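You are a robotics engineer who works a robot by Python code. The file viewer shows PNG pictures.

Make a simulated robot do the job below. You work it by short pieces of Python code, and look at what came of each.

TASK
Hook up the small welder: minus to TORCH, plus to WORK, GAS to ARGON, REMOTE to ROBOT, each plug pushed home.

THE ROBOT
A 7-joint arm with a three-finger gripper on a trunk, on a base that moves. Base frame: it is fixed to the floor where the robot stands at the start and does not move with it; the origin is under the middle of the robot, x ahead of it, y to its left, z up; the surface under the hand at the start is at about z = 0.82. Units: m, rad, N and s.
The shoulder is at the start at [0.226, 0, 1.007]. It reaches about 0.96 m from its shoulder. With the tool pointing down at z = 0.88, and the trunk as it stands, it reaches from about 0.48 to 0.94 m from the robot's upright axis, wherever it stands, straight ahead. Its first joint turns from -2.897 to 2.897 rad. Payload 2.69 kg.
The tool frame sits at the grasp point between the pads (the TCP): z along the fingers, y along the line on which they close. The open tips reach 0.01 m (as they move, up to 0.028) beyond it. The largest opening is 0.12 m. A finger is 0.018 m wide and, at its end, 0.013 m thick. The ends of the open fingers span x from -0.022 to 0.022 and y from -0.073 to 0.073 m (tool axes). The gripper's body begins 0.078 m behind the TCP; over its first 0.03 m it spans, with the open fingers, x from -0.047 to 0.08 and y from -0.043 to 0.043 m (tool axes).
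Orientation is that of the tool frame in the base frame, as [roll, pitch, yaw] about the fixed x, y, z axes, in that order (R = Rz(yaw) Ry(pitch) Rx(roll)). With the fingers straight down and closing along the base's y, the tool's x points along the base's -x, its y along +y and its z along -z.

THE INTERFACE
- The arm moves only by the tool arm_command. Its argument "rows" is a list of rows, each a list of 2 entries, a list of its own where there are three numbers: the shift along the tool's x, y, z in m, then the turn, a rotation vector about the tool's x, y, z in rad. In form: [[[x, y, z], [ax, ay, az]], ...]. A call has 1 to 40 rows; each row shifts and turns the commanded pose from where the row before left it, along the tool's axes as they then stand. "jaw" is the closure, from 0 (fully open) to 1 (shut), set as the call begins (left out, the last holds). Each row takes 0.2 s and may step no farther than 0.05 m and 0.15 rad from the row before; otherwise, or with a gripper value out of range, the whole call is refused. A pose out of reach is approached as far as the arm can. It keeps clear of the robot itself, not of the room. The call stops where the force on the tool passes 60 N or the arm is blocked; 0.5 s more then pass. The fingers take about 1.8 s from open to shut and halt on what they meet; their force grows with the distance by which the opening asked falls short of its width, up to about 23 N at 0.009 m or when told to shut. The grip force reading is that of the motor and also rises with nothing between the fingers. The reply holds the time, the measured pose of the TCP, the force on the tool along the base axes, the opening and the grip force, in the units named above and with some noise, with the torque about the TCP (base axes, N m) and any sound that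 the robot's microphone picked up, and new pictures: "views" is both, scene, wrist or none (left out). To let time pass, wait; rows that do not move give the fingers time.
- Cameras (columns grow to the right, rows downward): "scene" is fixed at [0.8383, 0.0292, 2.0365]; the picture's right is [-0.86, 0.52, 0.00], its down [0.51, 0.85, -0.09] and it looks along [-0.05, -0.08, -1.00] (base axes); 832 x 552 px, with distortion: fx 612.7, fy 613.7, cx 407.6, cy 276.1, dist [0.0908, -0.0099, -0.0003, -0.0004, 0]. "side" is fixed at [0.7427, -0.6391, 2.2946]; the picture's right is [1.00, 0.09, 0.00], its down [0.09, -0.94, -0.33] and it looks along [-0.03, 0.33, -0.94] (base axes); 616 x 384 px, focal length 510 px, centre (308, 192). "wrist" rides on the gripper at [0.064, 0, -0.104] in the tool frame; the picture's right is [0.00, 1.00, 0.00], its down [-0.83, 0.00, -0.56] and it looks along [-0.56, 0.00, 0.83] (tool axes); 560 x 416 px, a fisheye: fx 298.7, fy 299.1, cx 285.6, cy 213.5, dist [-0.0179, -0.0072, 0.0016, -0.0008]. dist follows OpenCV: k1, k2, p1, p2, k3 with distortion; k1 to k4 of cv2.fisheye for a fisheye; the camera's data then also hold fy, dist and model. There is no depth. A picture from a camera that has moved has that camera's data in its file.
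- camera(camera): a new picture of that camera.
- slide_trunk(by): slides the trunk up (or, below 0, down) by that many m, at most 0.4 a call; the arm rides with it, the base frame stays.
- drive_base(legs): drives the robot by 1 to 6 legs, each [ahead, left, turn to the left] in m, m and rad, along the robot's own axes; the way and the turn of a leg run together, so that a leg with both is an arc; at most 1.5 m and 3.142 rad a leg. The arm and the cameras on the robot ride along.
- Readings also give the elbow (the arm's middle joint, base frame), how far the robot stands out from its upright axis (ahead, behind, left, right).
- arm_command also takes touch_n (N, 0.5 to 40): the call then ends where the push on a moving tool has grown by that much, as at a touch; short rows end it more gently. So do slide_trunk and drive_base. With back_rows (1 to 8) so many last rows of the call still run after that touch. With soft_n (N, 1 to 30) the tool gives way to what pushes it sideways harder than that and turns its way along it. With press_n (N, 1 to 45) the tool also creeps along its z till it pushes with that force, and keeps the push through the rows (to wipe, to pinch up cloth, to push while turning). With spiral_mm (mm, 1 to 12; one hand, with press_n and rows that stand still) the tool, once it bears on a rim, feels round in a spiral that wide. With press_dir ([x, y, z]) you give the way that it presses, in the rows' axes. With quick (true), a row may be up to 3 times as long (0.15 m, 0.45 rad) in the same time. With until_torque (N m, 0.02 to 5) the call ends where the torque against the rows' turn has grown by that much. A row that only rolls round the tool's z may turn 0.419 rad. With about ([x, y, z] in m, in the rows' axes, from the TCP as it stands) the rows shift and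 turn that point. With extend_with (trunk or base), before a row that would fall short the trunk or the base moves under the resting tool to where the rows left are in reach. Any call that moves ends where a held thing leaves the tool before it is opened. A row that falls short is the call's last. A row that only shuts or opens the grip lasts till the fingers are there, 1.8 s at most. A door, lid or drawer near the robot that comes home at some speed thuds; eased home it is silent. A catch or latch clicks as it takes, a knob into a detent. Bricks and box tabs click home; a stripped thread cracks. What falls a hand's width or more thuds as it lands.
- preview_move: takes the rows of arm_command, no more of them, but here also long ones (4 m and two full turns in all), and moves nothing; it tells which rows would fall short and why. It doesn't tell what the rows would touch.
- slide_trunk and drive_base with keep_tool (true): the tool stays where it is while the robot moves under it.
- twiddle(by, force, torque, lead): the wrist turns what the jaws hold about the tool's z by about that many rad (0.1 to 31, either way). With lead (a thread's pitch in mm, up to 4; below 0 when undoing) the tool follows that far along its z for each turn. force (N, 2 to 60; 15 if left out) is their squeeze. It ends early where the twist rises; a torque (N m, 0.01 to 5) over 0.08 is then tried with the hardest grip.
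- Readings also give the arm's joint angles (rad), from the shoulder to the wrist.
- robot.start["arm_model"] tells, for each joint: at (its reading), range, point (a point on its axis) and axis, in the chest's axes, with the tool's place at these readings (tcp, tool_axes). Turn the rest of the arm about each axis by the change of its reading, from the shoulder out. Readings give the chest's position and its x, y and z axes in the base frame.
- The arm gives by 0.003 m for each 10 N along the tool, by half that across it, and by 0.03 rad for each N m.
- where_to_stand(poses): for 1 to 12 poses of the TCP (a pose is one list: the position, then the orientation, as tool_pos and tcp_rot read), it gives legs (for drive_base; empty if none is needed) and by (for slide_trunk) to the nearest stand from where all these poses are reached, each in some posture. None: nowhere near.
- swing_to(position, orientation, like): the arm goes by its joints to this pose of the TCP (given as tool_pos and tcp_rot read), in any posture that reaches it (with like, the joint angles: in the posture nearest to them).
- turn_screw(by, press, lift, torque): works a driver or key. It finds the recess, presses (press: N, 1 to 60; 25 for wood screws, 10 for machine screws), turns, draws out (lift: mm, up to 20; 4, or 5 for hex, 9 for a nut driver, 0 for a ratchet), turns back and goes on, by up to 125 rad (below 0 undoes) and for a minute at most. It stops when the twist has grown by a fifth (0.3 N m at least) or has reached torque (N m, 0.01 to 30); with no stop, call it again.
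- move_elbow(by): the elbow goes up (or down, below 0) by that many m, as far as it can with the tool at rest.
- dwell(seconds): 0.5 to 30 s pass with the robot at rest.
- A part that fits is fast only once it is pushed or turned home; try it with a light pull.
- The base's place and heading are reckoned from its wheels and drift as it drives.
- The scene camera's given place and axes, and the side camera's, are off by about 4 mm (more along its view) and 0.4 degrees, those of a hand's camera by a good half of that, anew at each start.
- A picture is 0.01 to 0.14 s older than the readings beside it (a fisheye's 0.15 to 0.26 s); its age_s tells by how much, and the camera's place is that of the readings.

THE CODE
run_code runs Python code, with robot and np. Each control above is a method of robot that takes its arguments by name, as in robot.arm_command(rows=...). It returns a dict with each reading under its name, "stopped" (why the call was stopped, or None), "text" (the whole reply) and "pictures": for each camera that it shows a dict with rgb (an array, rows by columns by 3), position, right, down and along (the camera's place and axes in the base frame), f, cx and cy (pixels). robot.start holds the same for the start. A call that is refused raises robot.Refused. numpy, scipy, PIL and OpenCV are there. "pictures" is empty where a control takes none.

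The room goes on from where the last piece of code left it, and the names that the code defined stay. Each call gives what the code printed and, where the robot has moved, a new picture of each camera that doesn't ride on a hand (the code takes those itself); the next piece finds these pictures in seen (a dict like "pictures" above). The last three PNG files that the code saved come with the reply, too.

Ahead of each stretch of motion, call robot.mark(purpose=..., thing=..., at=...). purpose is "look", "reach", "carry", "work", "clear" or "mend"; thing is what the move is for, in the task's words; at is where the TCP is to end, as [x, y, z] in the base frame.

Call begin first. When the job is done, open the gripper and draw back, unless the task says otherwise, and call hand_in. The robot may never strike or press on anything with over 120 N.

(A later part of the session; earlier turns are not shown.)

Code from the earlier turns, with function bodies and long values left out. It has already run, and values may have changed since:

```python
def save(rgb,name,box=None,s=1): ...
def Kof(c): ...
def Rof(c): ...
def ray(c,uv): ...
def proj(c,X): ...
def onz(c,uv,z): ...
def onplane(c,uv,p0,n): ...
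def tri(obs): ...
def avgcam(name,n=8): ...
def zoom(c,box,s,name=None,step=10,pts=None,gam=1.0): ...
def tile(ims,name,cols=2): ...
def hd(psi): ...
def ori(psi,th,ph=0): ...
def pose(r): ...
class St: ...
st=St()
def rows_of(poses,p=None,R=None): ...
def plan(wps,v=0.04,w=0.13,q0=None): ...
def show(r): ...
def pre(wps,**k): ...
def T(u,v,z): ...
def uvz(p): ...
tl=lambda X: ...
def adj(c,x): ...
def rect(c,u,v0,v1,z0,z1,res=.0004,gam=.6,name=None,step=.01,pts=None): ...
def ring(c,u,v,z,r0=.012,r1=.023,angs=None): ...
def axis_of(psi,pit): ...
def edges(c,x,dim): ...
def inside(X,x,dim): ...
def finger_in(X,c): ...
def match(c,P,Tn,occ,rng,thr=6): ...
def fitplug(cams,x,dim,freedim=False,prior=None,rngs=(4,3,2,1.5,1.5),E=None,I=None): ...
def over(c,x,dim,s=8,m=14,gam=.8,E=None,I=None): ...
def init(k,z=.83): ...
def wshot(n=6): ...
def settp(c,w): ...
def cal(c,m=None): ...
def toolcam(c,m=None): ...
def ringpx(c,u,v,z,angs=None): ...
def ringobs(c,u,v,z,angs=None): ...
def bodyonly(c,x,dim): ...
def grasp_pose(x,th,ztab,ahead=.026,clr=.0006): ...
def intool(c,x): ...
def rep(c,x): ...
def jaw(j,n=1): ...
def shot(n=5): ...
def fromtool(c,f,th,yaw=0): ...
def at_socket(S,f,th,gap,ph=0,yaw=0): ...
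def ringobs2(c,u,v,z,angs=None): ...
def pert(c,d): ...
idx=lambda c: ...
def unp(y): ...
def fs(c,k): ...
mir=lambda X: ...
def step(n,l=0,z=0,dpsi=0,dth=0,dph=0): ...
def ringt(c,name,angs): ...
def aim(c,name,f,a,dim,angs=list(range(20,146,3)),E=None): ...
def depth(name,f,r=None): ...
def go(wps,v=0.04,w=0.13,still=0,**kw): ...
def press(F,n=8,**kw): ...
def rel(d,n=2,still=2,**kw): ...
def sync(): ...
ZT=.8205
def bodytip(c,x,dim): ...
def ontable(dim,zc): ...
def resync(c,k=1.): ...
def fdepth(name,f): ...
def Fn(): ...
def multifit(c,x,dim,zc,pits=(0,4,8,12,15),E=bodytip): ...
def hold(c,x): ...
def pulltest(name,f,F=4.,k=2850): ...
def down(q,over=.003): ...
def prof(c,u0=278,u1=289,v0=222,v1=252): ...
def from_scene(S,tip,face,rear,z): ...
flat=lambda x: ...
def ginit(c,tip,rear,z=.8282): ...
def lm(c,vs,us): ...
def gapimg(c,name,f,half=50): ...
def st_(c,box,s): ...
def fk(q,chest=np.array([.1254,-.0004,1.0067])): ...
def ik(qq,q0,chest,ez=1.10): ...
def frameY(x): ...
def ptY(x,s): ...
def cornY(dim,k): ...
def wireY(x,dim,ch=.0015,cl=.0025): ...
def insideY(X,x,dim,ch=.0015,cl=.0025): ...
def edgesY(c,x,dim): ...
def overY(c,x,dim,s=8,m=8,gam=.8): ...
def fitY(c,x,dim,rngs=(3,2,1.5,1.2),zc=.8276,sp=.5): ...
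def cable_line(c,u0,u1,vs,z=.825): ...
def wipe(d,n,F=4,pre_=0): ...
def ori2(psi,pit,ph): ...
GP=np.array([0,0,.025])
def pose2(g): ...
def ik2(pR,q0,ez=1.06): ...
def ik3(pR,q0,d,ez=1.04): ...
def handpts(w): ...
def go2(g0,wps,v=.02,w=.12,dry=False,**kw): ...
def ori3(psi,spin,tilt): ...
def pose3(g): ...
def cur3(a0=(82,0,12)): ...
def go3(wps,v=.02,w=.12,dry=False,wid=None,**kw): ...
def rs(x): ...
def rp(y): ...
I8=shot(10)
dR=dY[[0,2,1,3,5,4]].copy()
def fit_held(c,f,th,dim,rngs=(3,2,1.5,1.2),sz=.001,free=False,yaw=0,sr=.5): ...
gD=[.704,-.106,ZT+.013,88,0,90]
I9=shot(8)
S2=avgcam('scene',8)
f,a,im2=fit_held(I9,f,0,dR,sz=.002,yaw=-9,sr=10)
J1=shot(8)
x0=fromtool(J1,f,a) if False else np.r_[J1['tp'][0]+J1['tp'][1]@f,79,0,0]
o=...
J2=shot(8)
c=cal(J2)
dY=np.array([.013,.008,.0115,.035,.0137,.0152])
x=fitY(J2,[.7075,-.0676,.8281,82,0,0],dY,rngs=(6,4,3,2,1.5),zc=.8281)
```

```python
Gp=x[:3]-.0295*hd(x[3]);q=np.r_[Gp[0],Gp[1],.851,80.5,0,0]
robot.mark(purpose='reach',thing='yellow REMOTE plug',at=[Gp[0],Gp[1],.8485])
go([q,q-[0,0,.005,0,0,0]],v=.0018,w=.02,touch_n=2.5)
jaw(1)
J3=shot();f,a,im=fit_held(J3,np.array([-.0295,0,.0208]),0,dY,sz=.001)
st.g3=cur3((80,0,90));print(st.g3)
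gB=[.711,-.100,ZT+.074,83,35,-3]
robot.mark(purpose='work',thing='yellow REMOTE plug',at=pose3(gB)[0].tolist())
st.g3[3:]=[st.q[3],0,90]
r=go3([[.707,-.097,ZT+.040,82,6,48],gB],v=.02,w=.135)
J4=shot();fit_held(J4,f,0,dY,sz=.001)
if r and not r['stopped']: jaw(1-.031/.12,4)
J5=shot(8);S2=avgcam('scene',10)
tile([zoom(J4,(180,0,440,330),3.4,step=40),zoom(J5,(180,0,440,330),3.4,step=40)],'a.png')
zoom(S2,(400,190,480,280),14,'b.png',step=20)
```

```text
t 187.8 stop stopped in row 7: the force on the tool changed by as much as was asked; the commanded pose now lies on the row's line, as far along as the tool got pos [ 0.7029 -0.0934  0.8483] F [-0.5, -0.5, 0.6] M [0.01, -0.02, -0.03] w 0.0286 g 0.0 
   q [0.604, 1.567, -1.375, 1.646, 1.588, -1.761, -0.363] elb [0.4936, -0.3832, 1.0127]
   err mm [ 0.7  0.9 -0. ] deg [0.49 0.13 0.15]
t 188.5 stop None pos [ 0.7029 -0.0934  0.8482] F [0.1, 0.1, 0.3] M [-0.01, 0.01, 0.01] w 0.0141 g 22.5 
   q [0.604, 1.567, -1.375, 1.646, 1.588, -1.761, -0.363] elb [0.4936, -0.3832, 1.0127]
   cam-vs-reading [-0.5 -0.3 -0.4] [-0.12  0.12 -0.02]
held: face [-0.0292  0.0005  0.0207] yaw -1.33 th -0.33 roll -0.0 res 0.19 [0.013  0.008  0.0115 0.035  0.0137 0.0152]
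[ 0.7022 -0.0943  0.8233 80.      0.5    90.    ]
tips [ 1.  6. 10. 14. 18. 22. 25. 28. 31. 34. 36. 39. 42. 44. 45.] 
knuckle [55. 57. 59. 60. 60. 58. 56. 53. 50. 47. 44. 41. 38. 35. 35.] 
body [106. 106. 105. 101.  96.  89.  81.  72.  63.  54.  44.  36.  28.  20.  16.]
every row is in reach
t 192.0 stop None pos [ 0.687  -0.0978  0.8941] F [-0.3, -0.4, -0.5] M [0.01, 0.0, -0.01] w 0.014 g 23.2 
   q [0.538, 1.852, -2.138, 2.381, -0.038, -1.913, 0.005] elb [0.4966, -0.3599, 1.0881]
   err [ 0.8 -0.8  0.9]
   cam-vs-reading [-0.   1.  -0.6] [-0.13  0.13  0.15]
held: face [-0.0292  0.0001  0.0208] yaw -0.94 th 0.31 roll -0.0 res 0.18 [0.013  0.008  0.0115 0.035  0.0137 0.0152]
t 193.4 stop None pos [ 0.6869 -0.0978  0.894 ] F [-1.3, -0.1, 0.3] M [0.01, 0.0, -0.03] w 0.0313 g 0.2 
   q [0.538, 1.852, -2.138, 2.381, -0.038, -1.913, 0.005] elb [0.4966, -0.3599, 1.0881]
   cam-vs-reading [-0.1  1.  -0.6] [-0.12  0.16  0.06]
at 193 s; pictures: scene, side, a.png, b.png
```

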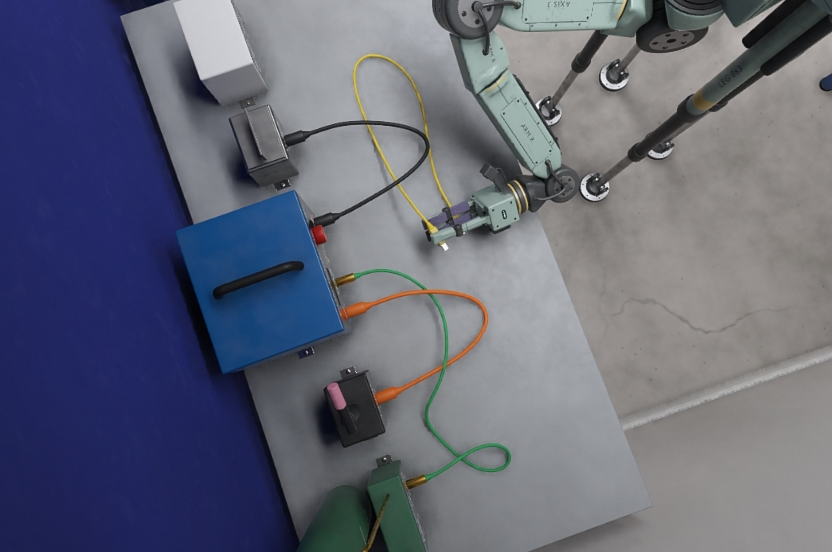

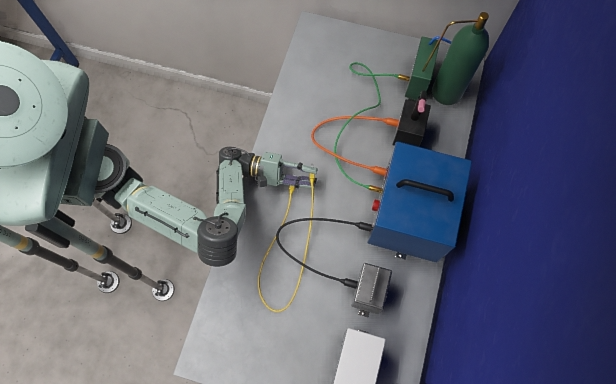

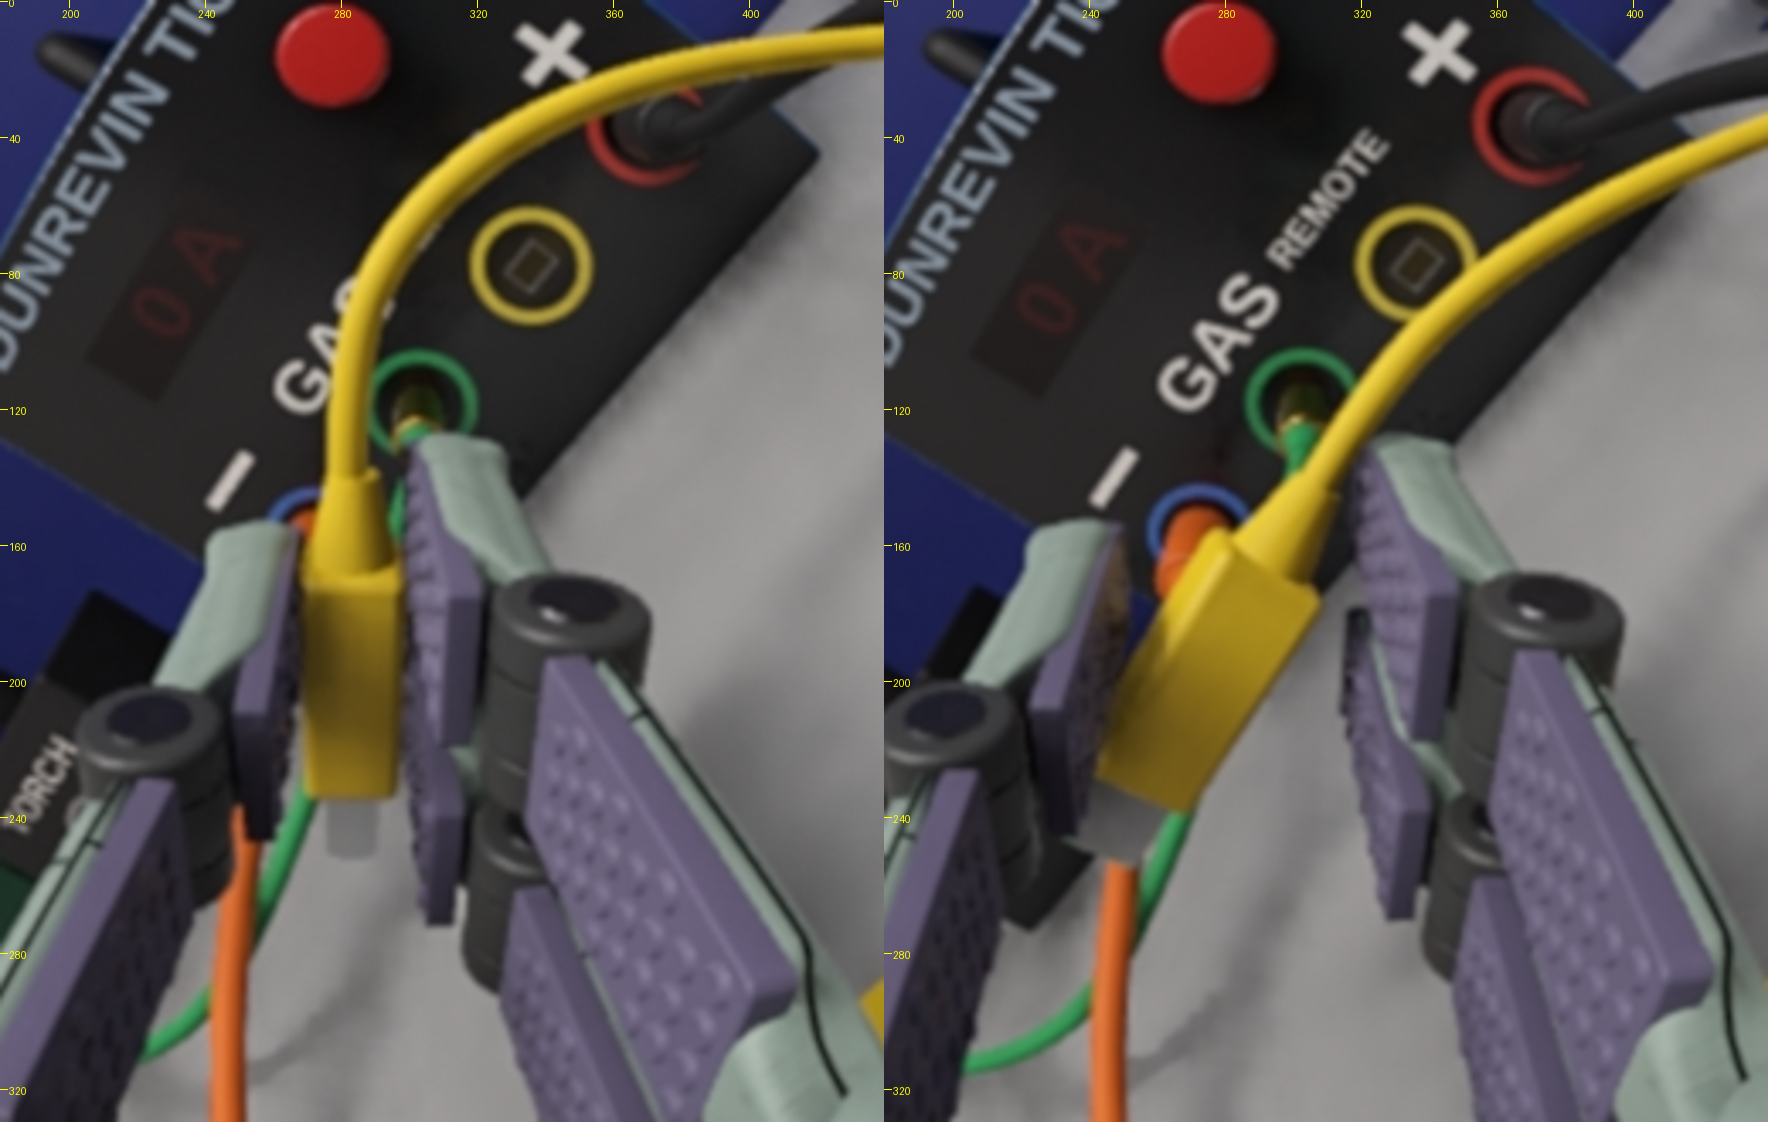

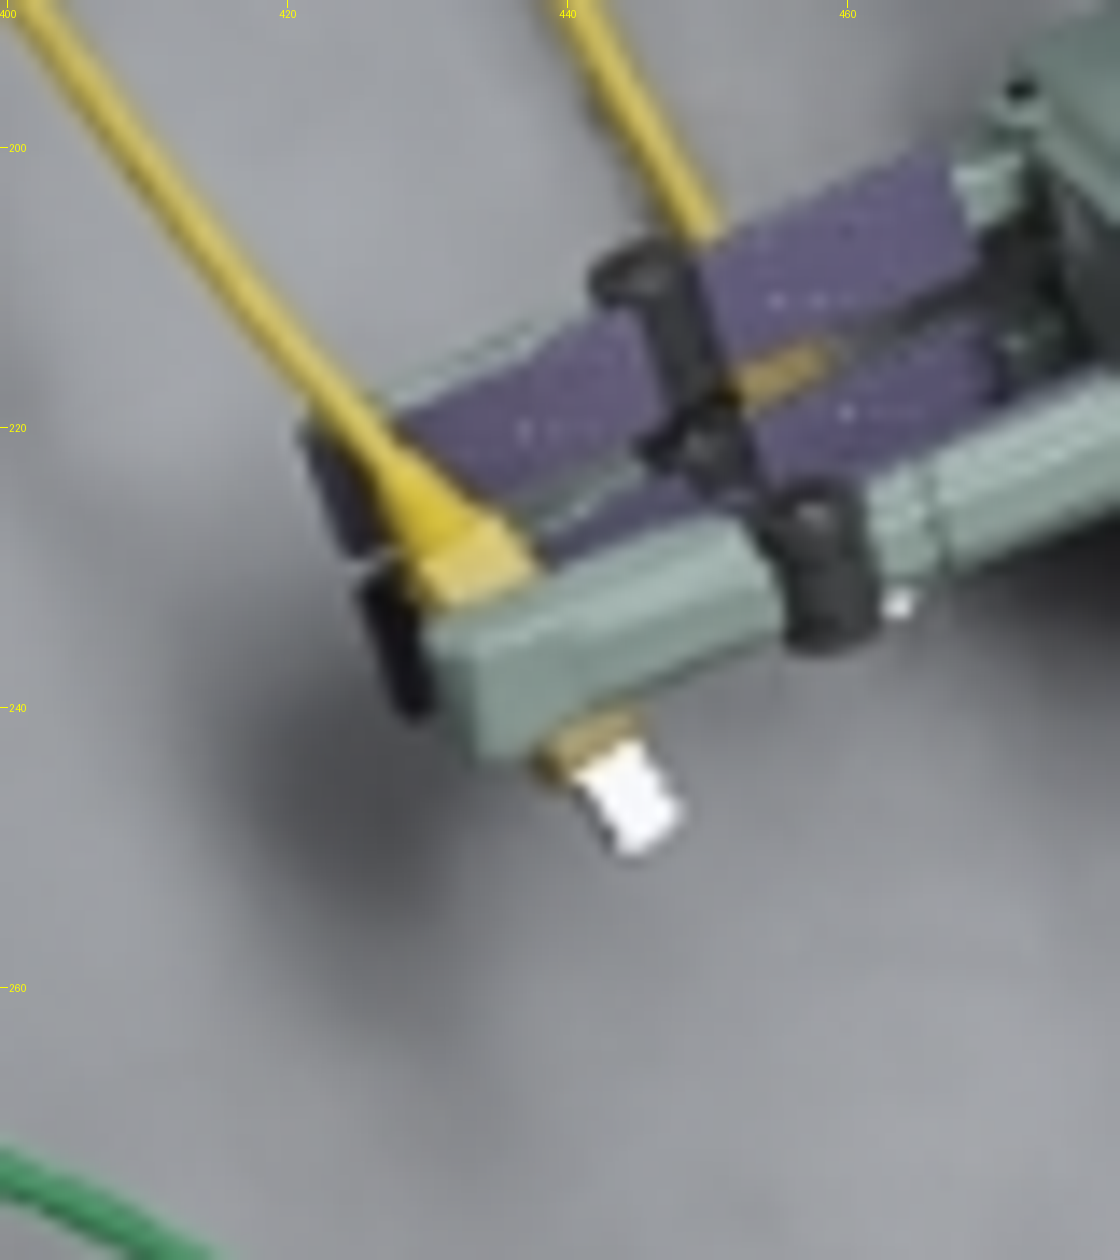

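```python
RC=np.array([.022,.0156,.023]);Xc=st.p+st.R@RC;print(Xc-[0,0,ZT])
ang=(83,-3,0);Rn=ori3(*ang);Xn=np.r_[Xc[:2]+[.002,0],ZT+.048];gC=np.r_[Xn-Rn@RC+Rn@GP,ang];print(gC,ik3(pose3(gC),np.array(st.r['joint angles']),[0,0],1.06))
robot.mark(purpose='work',thing='yellow REMOTE plug',at=pose3(gC)[0].tolist())
r=go3([gC],v=.008,w=.09)
J6=shot(8);S2=avgcam('scene',10)
zoom(J6,(140,0,500,380),3.4,'a.png',step=40)
zoom(S2,(400,190,480,280),14,'b.png',step=20)
```

```text
[ 0.7057 -0.1265  0.0737]
[ 0.7123 -0.1058  0.8852 83.     -3.      0.    ] [ 0.62  1.76 -2.08  2.39 -0.09 -1.87  0.56]
tips [38. 37. 36. 36. 36. 36. 36. 36. 35.] 
knuckle [27. 27. 26. 26. 26. 27. 28. 28. 27.] 
body [16. 16. 16. 17. 17. 19. 21. 21. 20.]
every row is in reach
t 195.9 stop None pos [ 0.6877 -0.1016  0.886 ] F [-0.6, 0.1, 0.6] M [0.0, 0.01, -0.03] w 0.0313 g 0.2 
   q [0.682, 1.637, -2.005, 2.393, -0.171, -1.848, 0.414] elb [0.4775, -0.4077, 1.0174]
   err [0.2 1.1 0.8]
   cam-vs-reading [-0.6  0.8  0.8] [0.02 0.05 0.04]
at 196 s; pictures: scene, side, a.png, b.png
```

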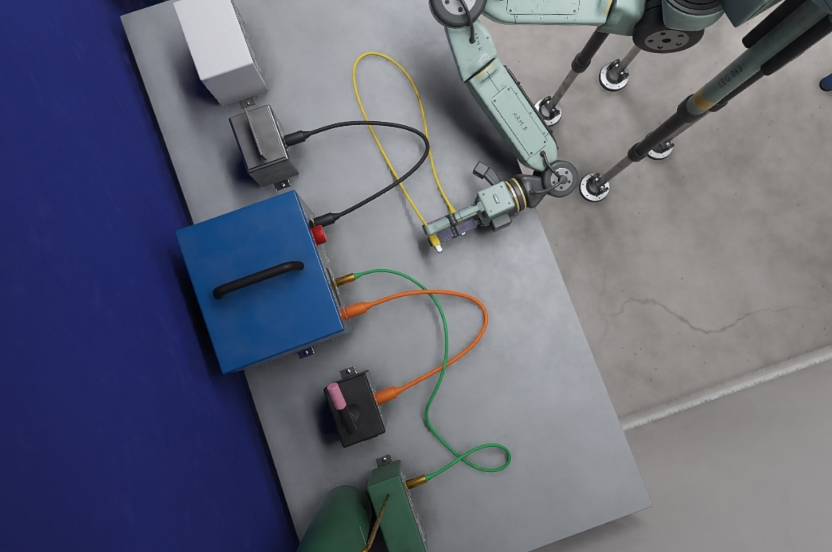

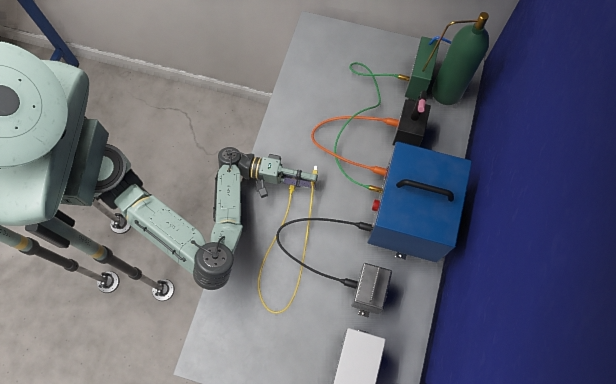

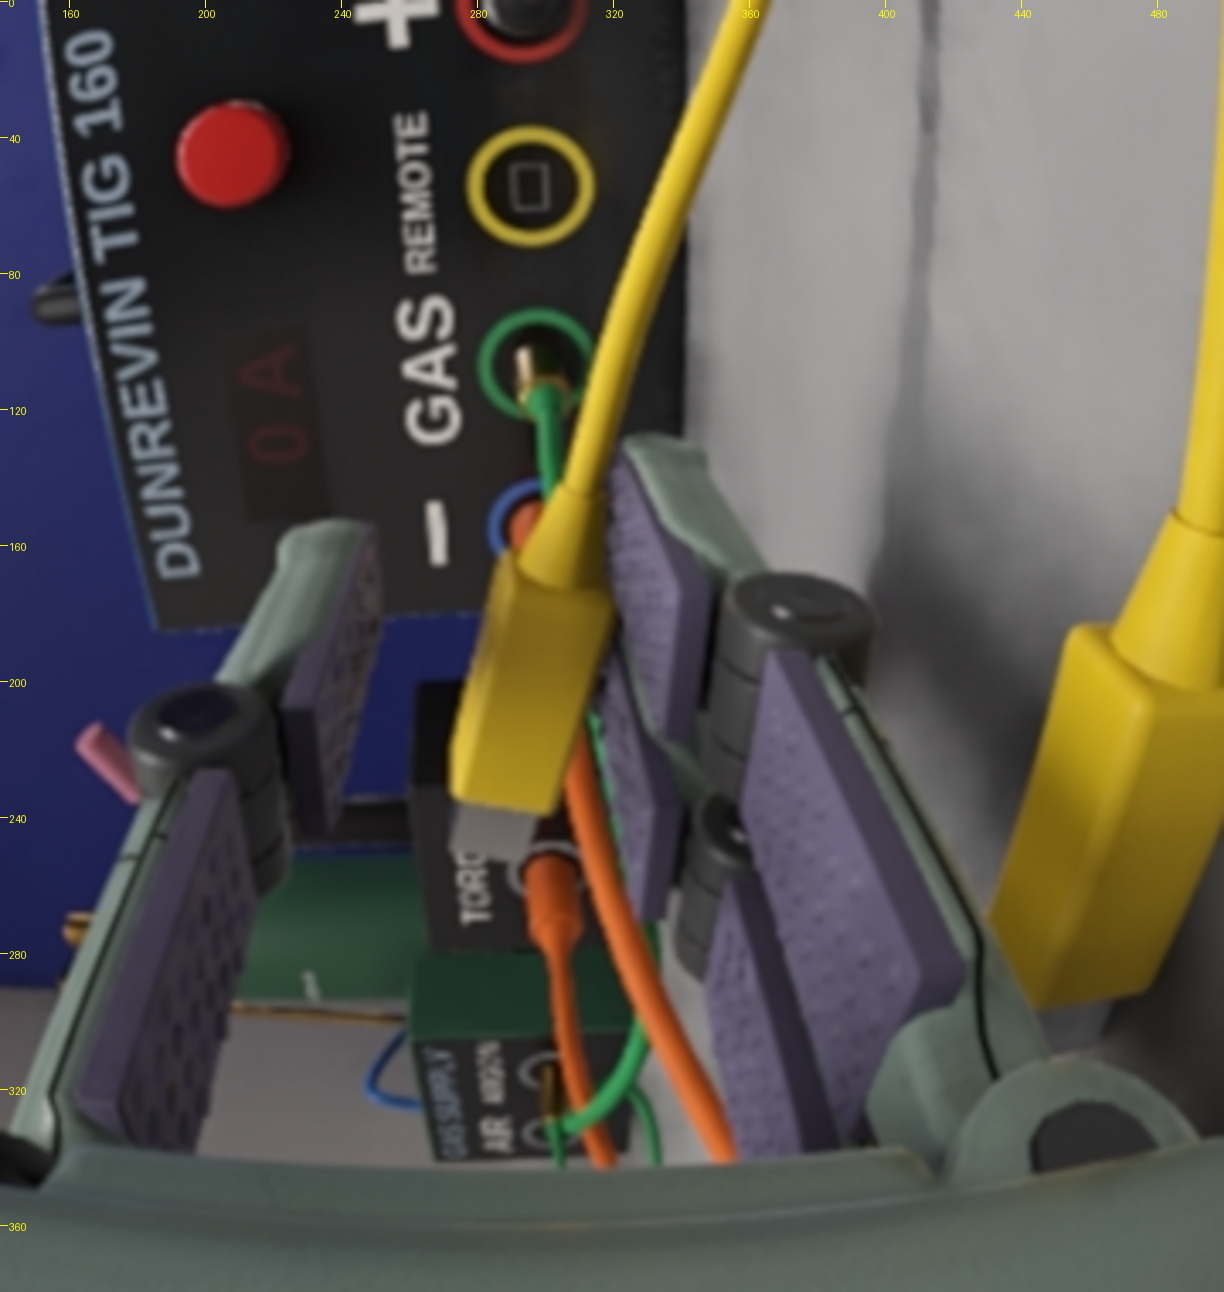

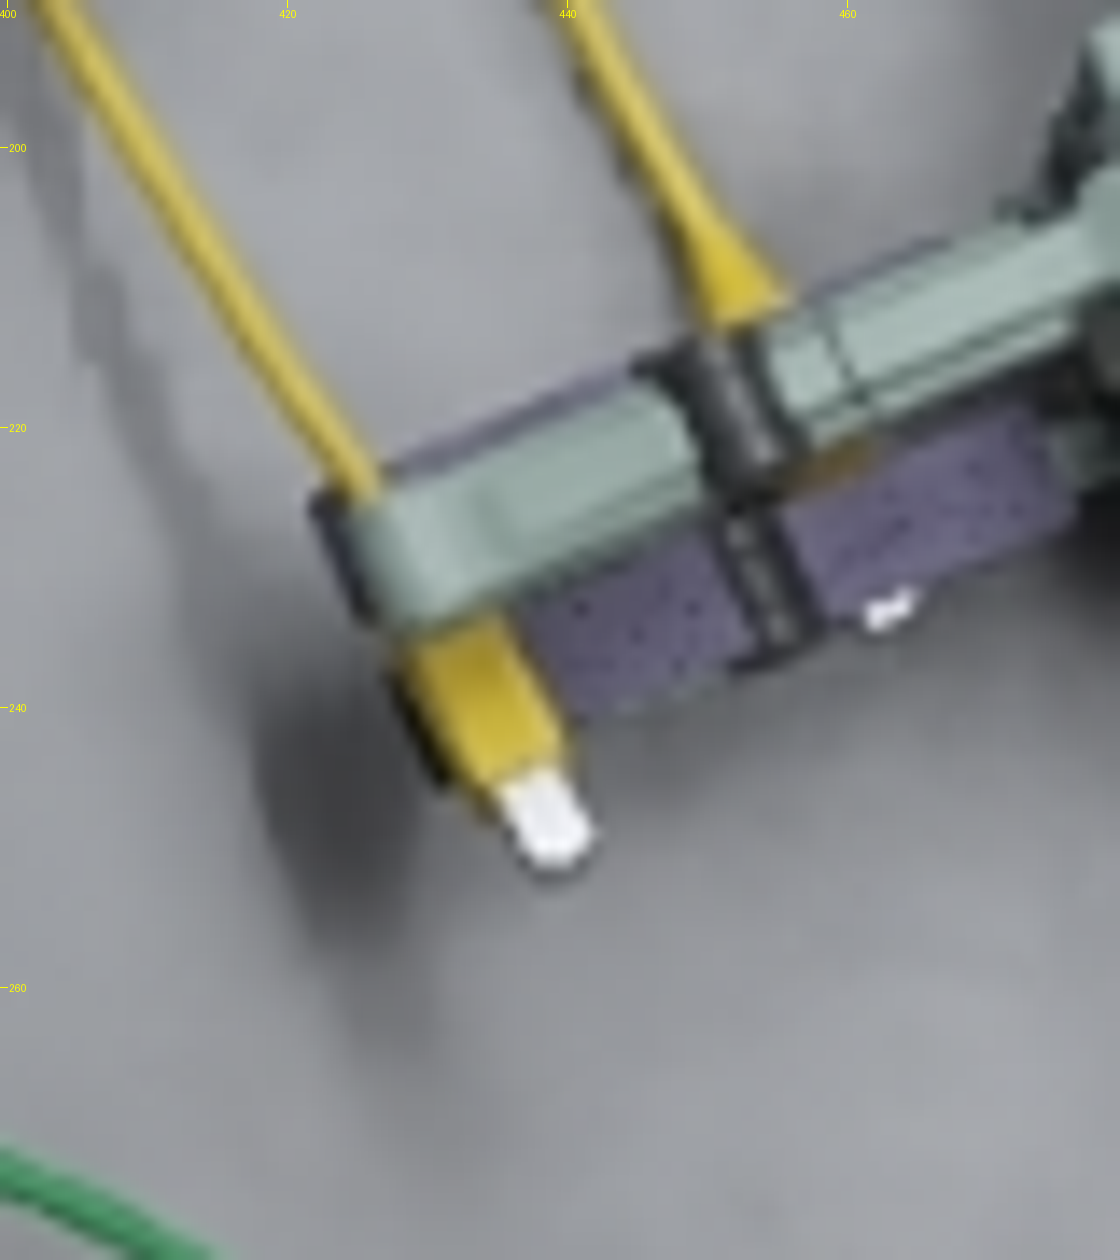

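```python
dR=dY[[0,2,1,3,5,4]].copy()
f,a,im0=fit_held(J6,np.array([-.029,.0015,.017]),-6,dR,sz=.002,yaw=-11,sr=6);print('rear',f-.035*a)
RC=np.array([.005,.0156,.020]);Xc=st.p+st.R@RC
ang=(99,-3,0);Rn=ori3(*ang);Xn=Xc+[.012,0,0];gC=np.r_[Xn-Rn@RC+Rn@GP,ang];print(gC)
robot.mark(purpose='work',thing='yellow REMOTE plug',at=pose3(gC)[0].tolist())
r=go3([gC],v=.005,w=.06)
J7=shot(8);S2=avgcam('scene',10)
f,a,im=fit_held(J7,np.array([-.029,.0015,.025]),8,dR,rngs=(5,3,2,1.5,1.2),sz=.003,yaw=-11,sr=6);print('rear',f-.035*a)
tile([zoom(J7,(180,0,440,330),3.4,step=40),im],'a.png')
zoom(S2,(390,180,470,270),14,'b.png',step=20)
```

```text
held: face [-0.0276  0.0018  0.0171] yaw -10.97 th -5.03 roll 1.7 res 0.33 [0.013  0.0115 0.008  0.035  0.0152 0.0137]
rear [0.0067 0.0084 0.0202]
[ 0.7231 -0.1044  0.8852 99.     -3.      0.    ]
tips [35. 35. 35. 35. 35. 35. 35.] 
knuckle [27. 27. 27. 27. 27. 27. 27.] 
body [20. 20. 20. 20. 20. 20. 20.]
every row is in reach
t 197.6 stop None pos [ 0.6974 -0.1075  0.8855] F [-0.4, -1.1, 0.6] M [0.02, -0.02, 0.0] w 0.0313 g 0.1 
   q [0.869, 1.763, -2.082, 2.426, -0.342, -1.433, 0.539] elb [0.4317, -0.4589, 1.0587]
   err [-1.   0.8  0.3]
   cam-vs-reading [ 1.4 -0.4  2.1] [0.19 0.07 0.05]
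held: face [-0.0289  0.0016  0.0231] yaw -10.78 th 5.71 roll 4.7 res 0.35 [0.013  0.0115 0.008  0.035  0.0152 0.0137]
rear [0.0053 0.0081 0.0196]
at 198 s; pictures: scene, side, a.png, b.png
```

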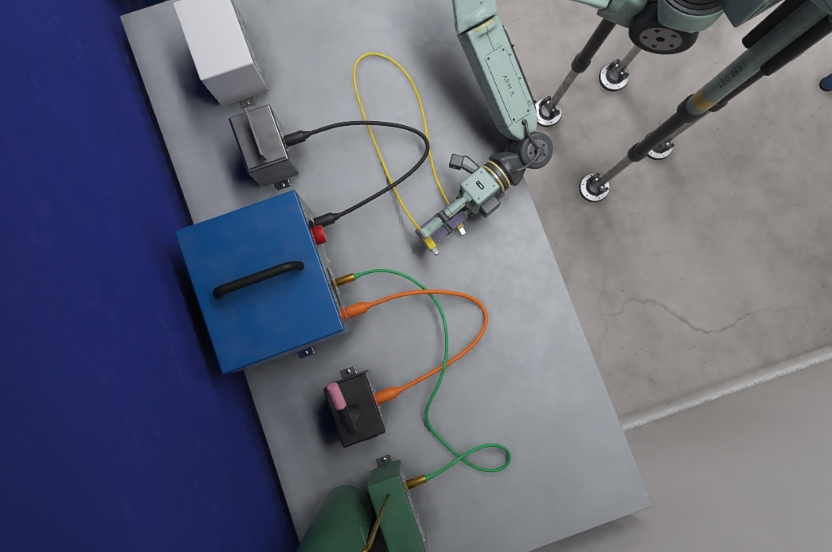

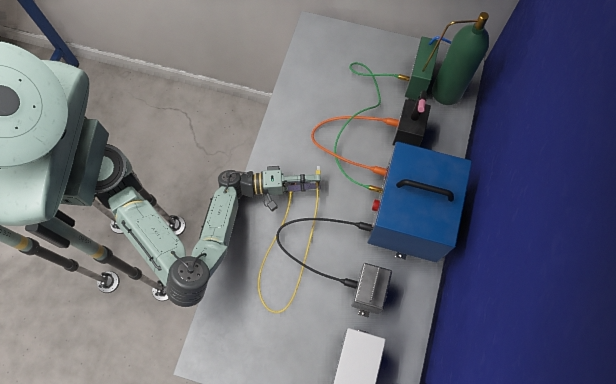

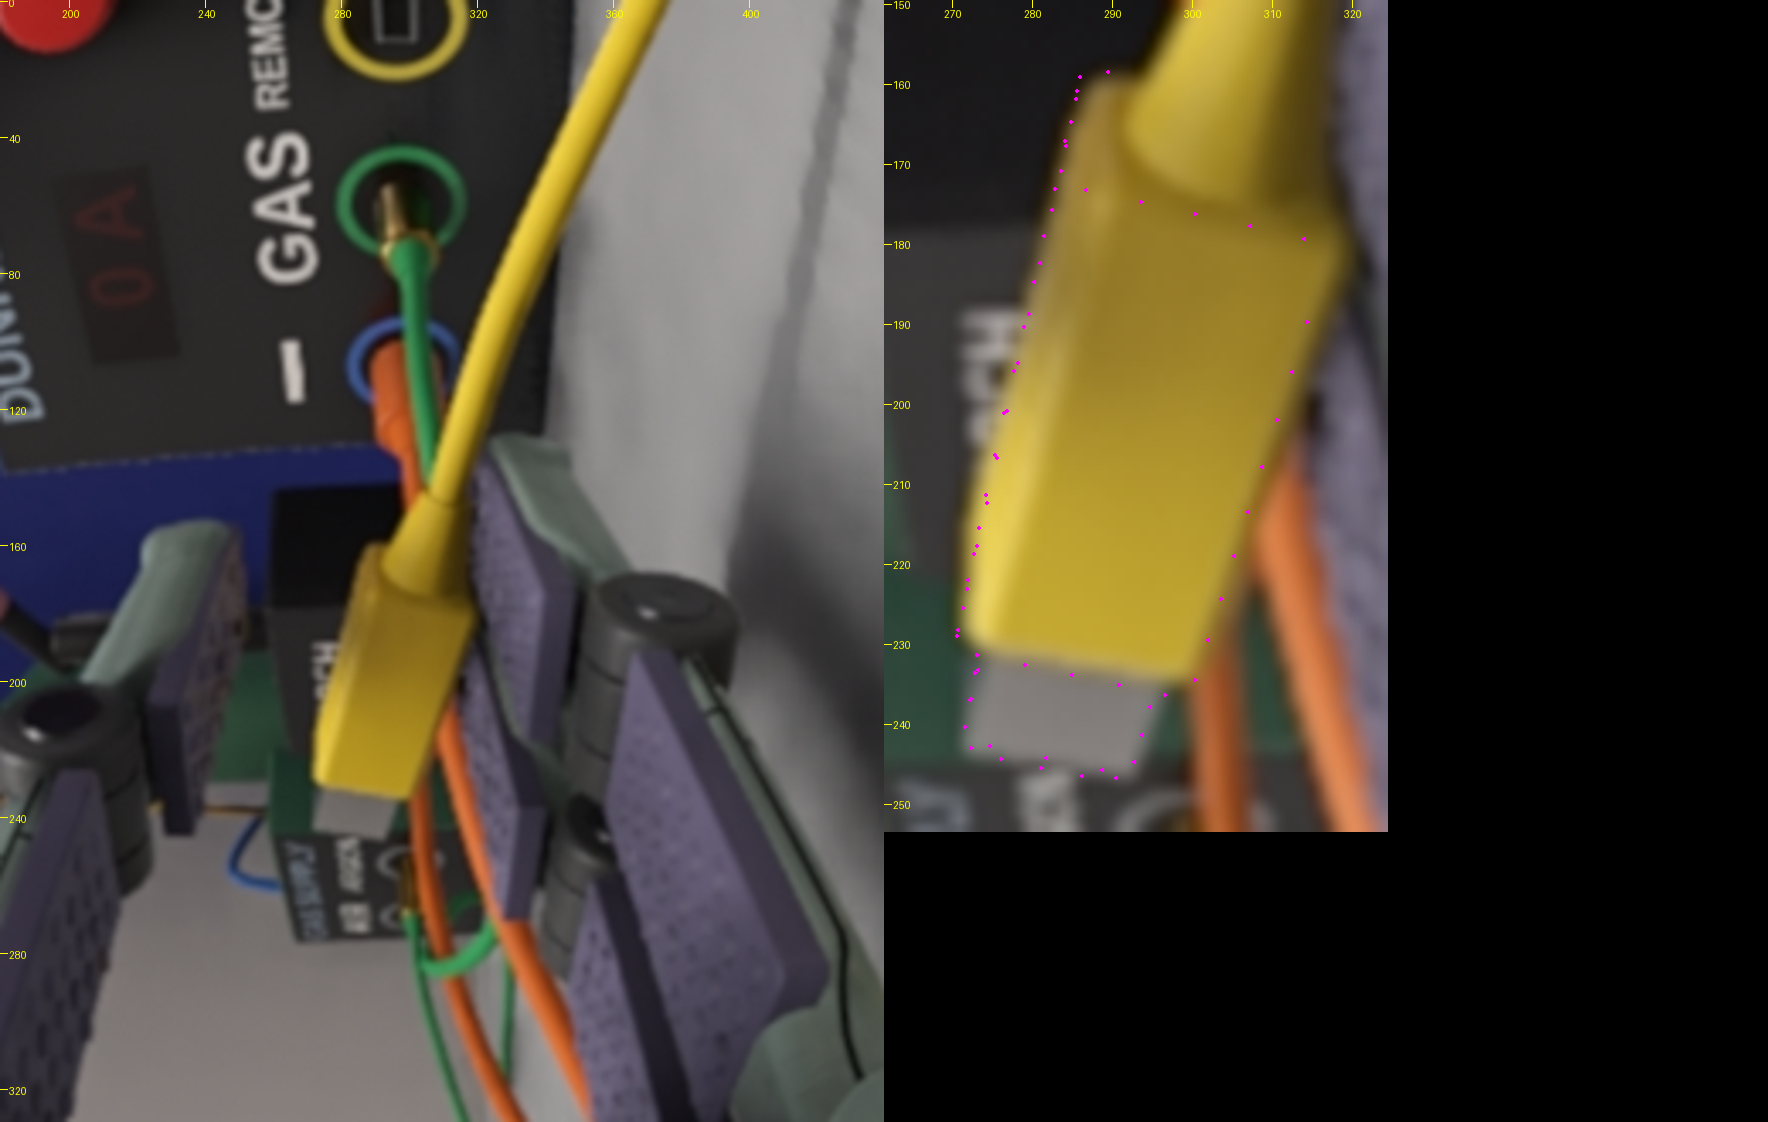

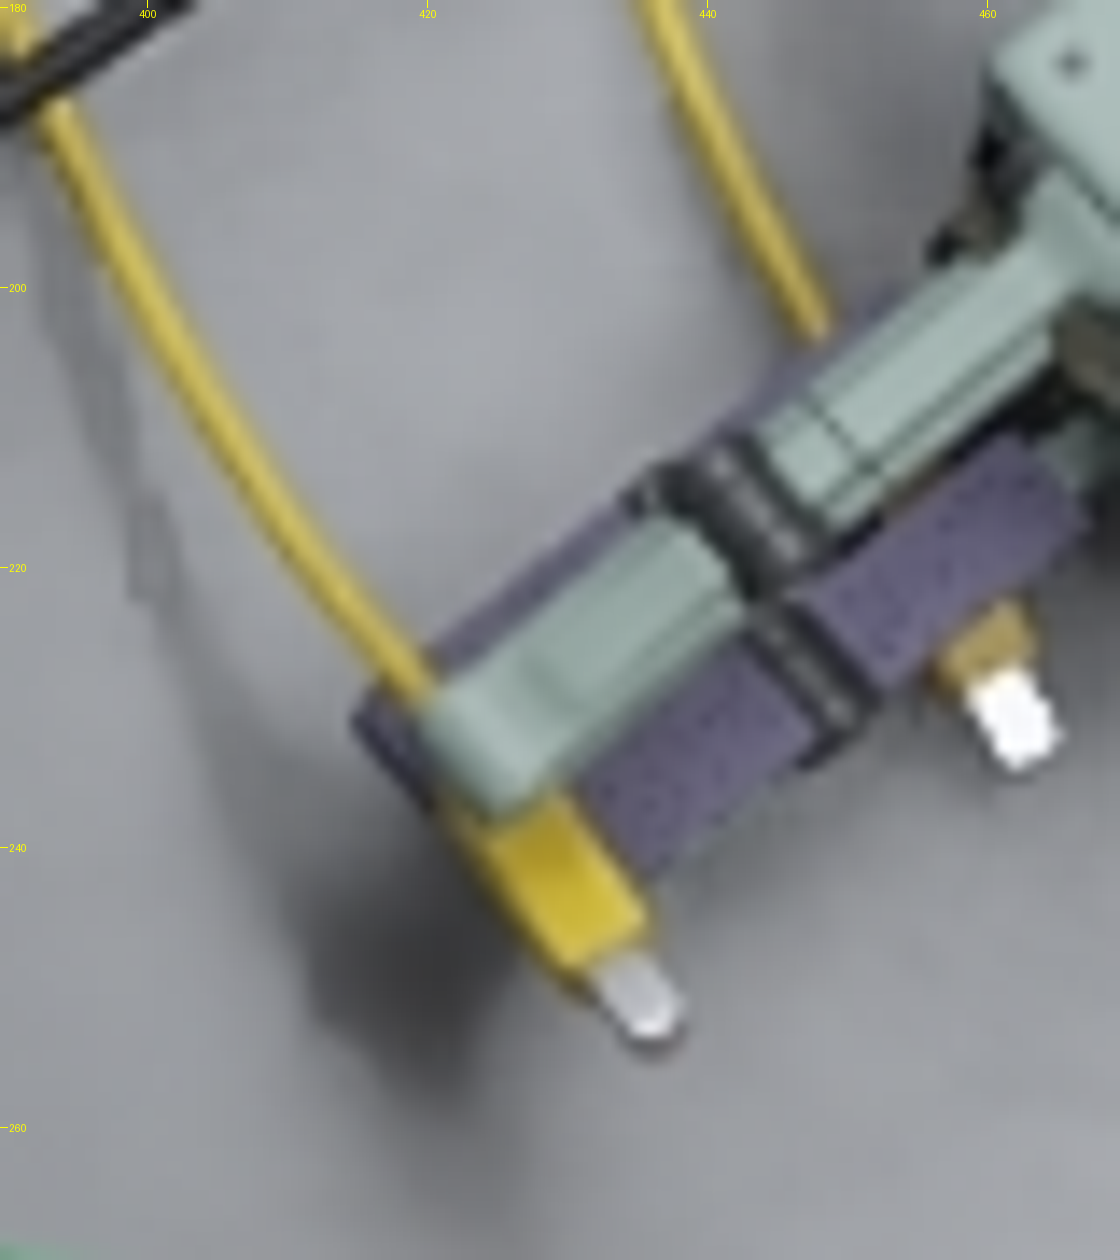

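```python
Xc=st.p+st.R@RC
ang=(105,-6,0);Rn=ori3(*ang);Xn=Xc+[.008,0,0];gC=np.r_[Xn-Rn@RC+Rn@GP,ang];print(gC)
robot.mark(purpose='work',thing='yellow REMOTE plug',at=pose3(gC)[0].tolist())
r=go3([gC],v=.005,w=.06)
J8=shot(8);S2=avgcam('scene',12)
f,a,im=fit_held(J8,np.array([-.028,.002,.027]),12,dR,rngs=(4,3,2,1.5,1.2),sz=.003,yaw=-9,sr=6);print('rear',f-.035*a)
tile([zoom(J8,(180,0,440,330),3.4,step=40),im],'a.png')
zoom(S2,(400,205,455,265),20,'b.png',step=5)
```

```text
[  0.7308  -0.1048   0.8854 105.      -6.       0.    ]
tips [35. 35. 34. 34.] 
knuckle [27. 26. 26. 26.] 
body [20. 20. 20. 19.]
every row is in reach
t 198.9 stop None pos [ 0.7082 -0.1102  0.8869] F [-0.5, 0.2, 0.4] M [0.0, 0.03, -0.02] w 0.0313 g 0.6 
   q [0.942, 1.792, -2.087, 2.403, -0.421, -1.25, 0.648] elb [0.4152, -0.4778, 1.0706]
   err [1.6 1.1 1.5]
   cam-vs-reading [-1.1  0.1 -0.8] [-0.01  0.06 -0.02]
held: face [-0.0268  0.0016  0.0266] yaw -10.72 th 12.03 roll 2.3 res 0.38 [0.013  0.0115 0.008  0.035  0.0152 0.0137]
rear [0.0069 0.0079 0.0193]
at 199 s; pictures: scene, side, a.png, b.png
```

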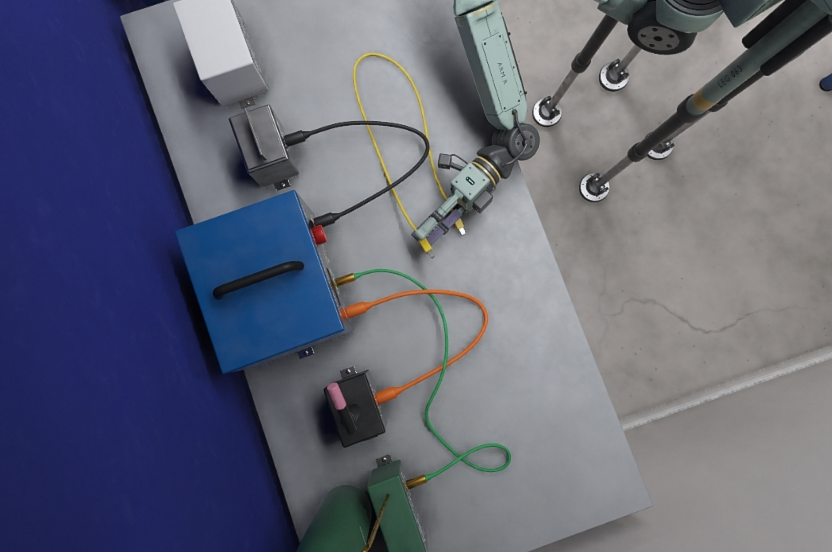

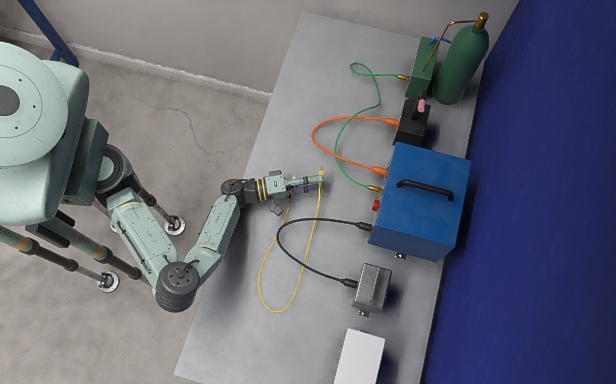

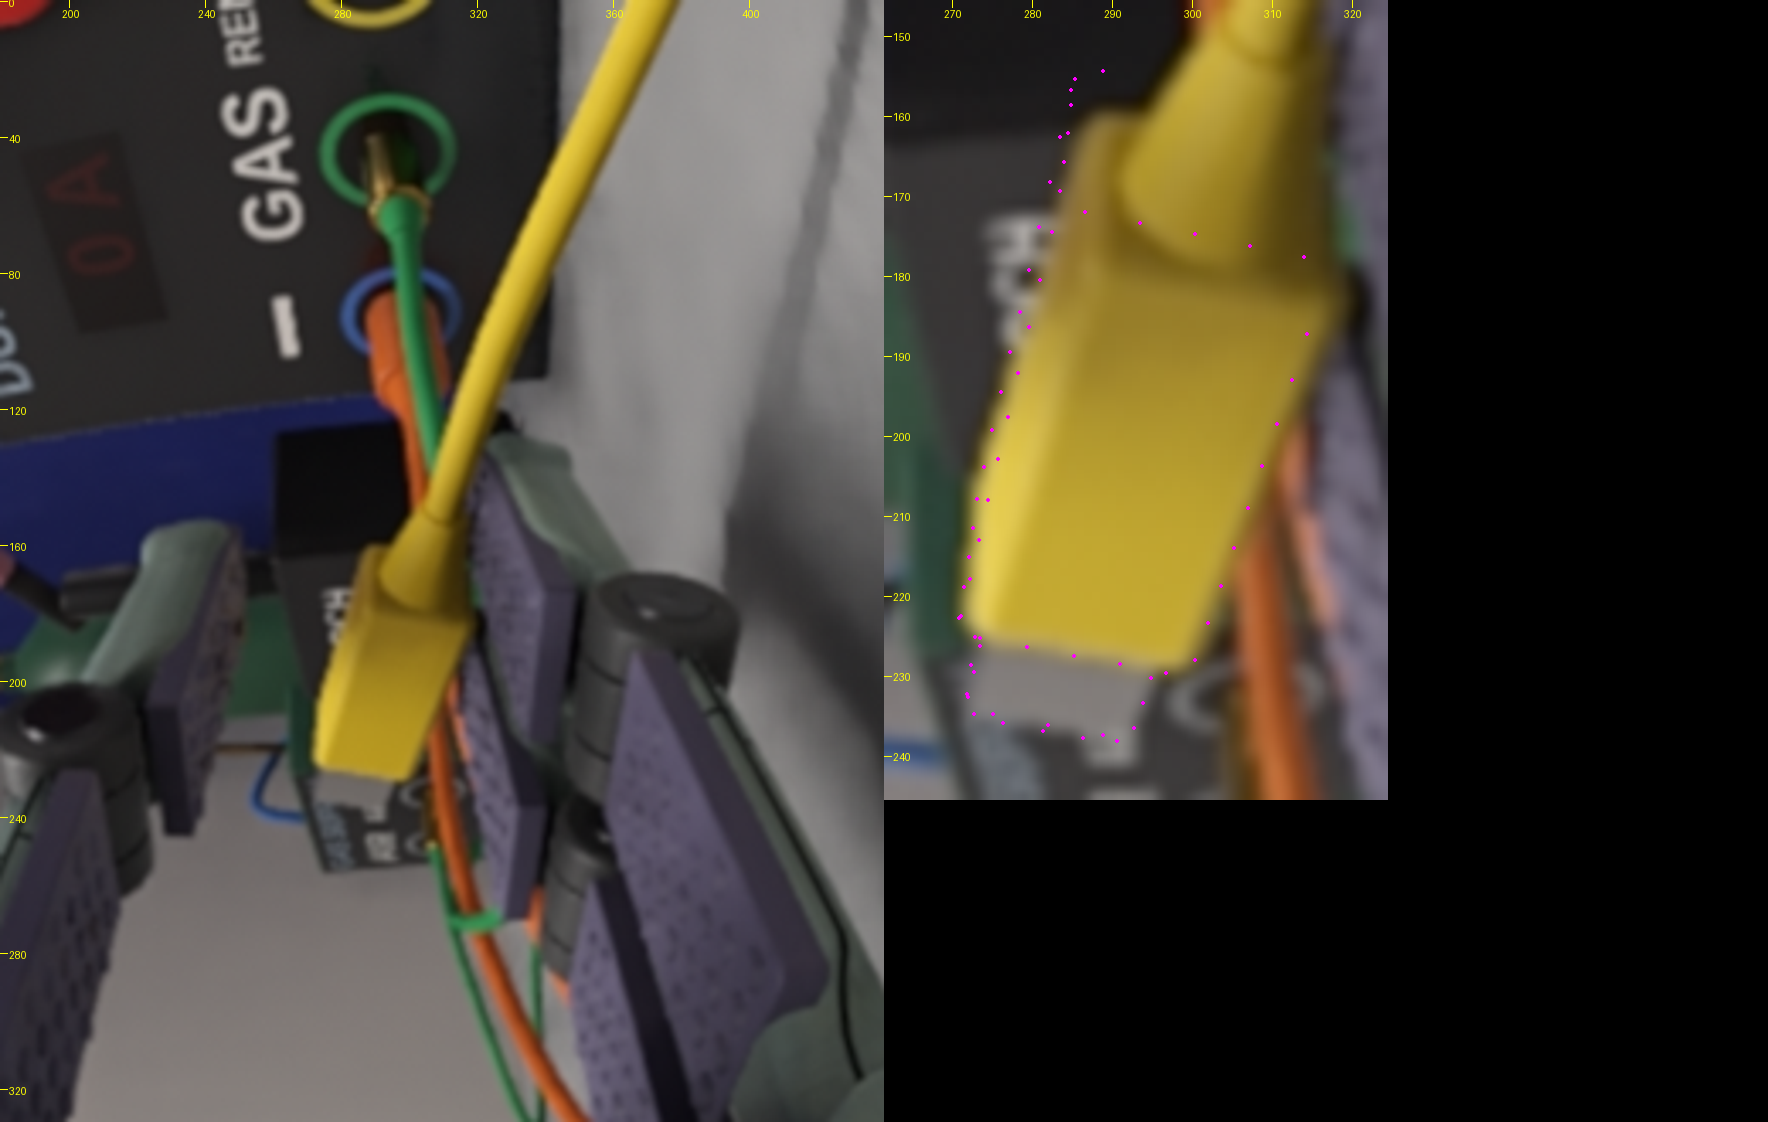

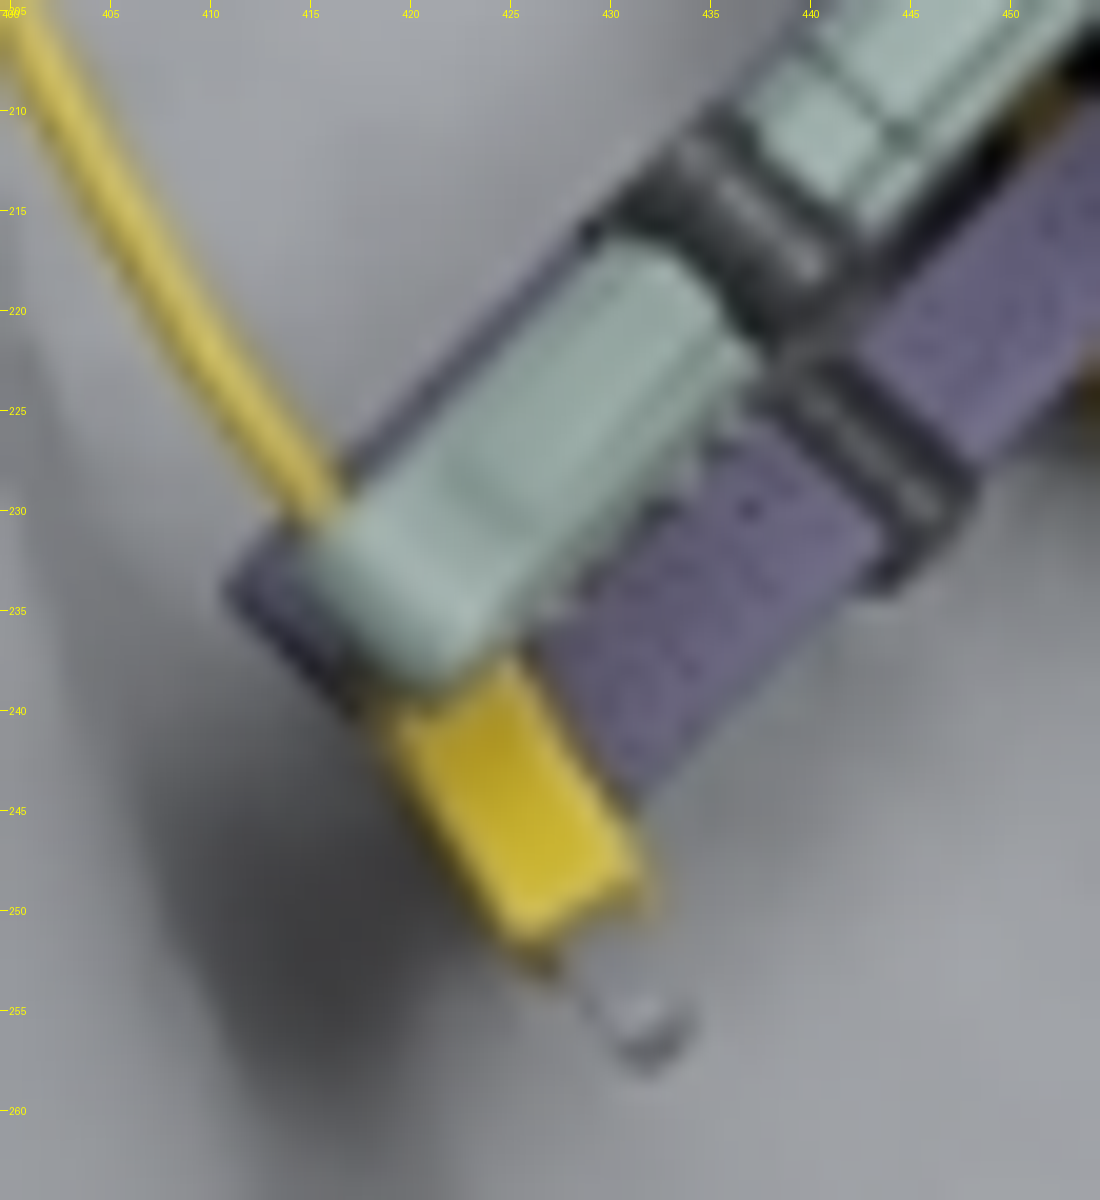

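```python
robot.mark(purpose='reach',thing='yellow REMOTE plug',at=st.p.tolist())
jaw(1)
J9=shot(10);S2=avgcam('scene',12)
ims=[]
for yw in(0,-7):
    f,a,im=fit_held(J9,np.array([-.030,.0005*yw,.029]),16,dR,rngs=(3,2,1.5,1.2),sz=.003,yaw=yw,sr=3);print('rear',f-.035*a);ims.append(im)
tile([zoom(J9,(220,60,360,280),4,step=40)]+ims,'a.png',3)
zoom(S2,(400,205,455,265),20,'b.png',step=5)
```

```text
t 199.9 stop None pos [ 0.7083 -0.1103  0.8867] F [0.0, -0.4, -0.6] M [-0.02, 0.01, -0.01] w 0.0166 g 22.8 
   q [0.942, 1.792, -2.087, 2.403, -0.421, -1.25, 0.646] elb [0.4152, -0.4778, 1.0706]
   cam-vs-reading [-1.2  0.1 -0.8] [-0.01  0.1  -0.04]
held: face [-0.03   -0.0005  0.0283] yaw -1.35 th 16.5 roll -0.0 res 0.16 [0.013  0.0115 0.008  0.035  0.0152 0.0137]
rear [0.0035 0.0003 0.0184]
held: face [-0.0346 -0.0039  0.0356] yaw -7.79 th 13.09 roll 0.3 res 0.21 [0.013  0.0115 0.008  0.035  0.0152 0.0137]
rear [-0.0008  0.0008  0.0276]
at 200 s; pictures: scene, side, a.png, b.png
```

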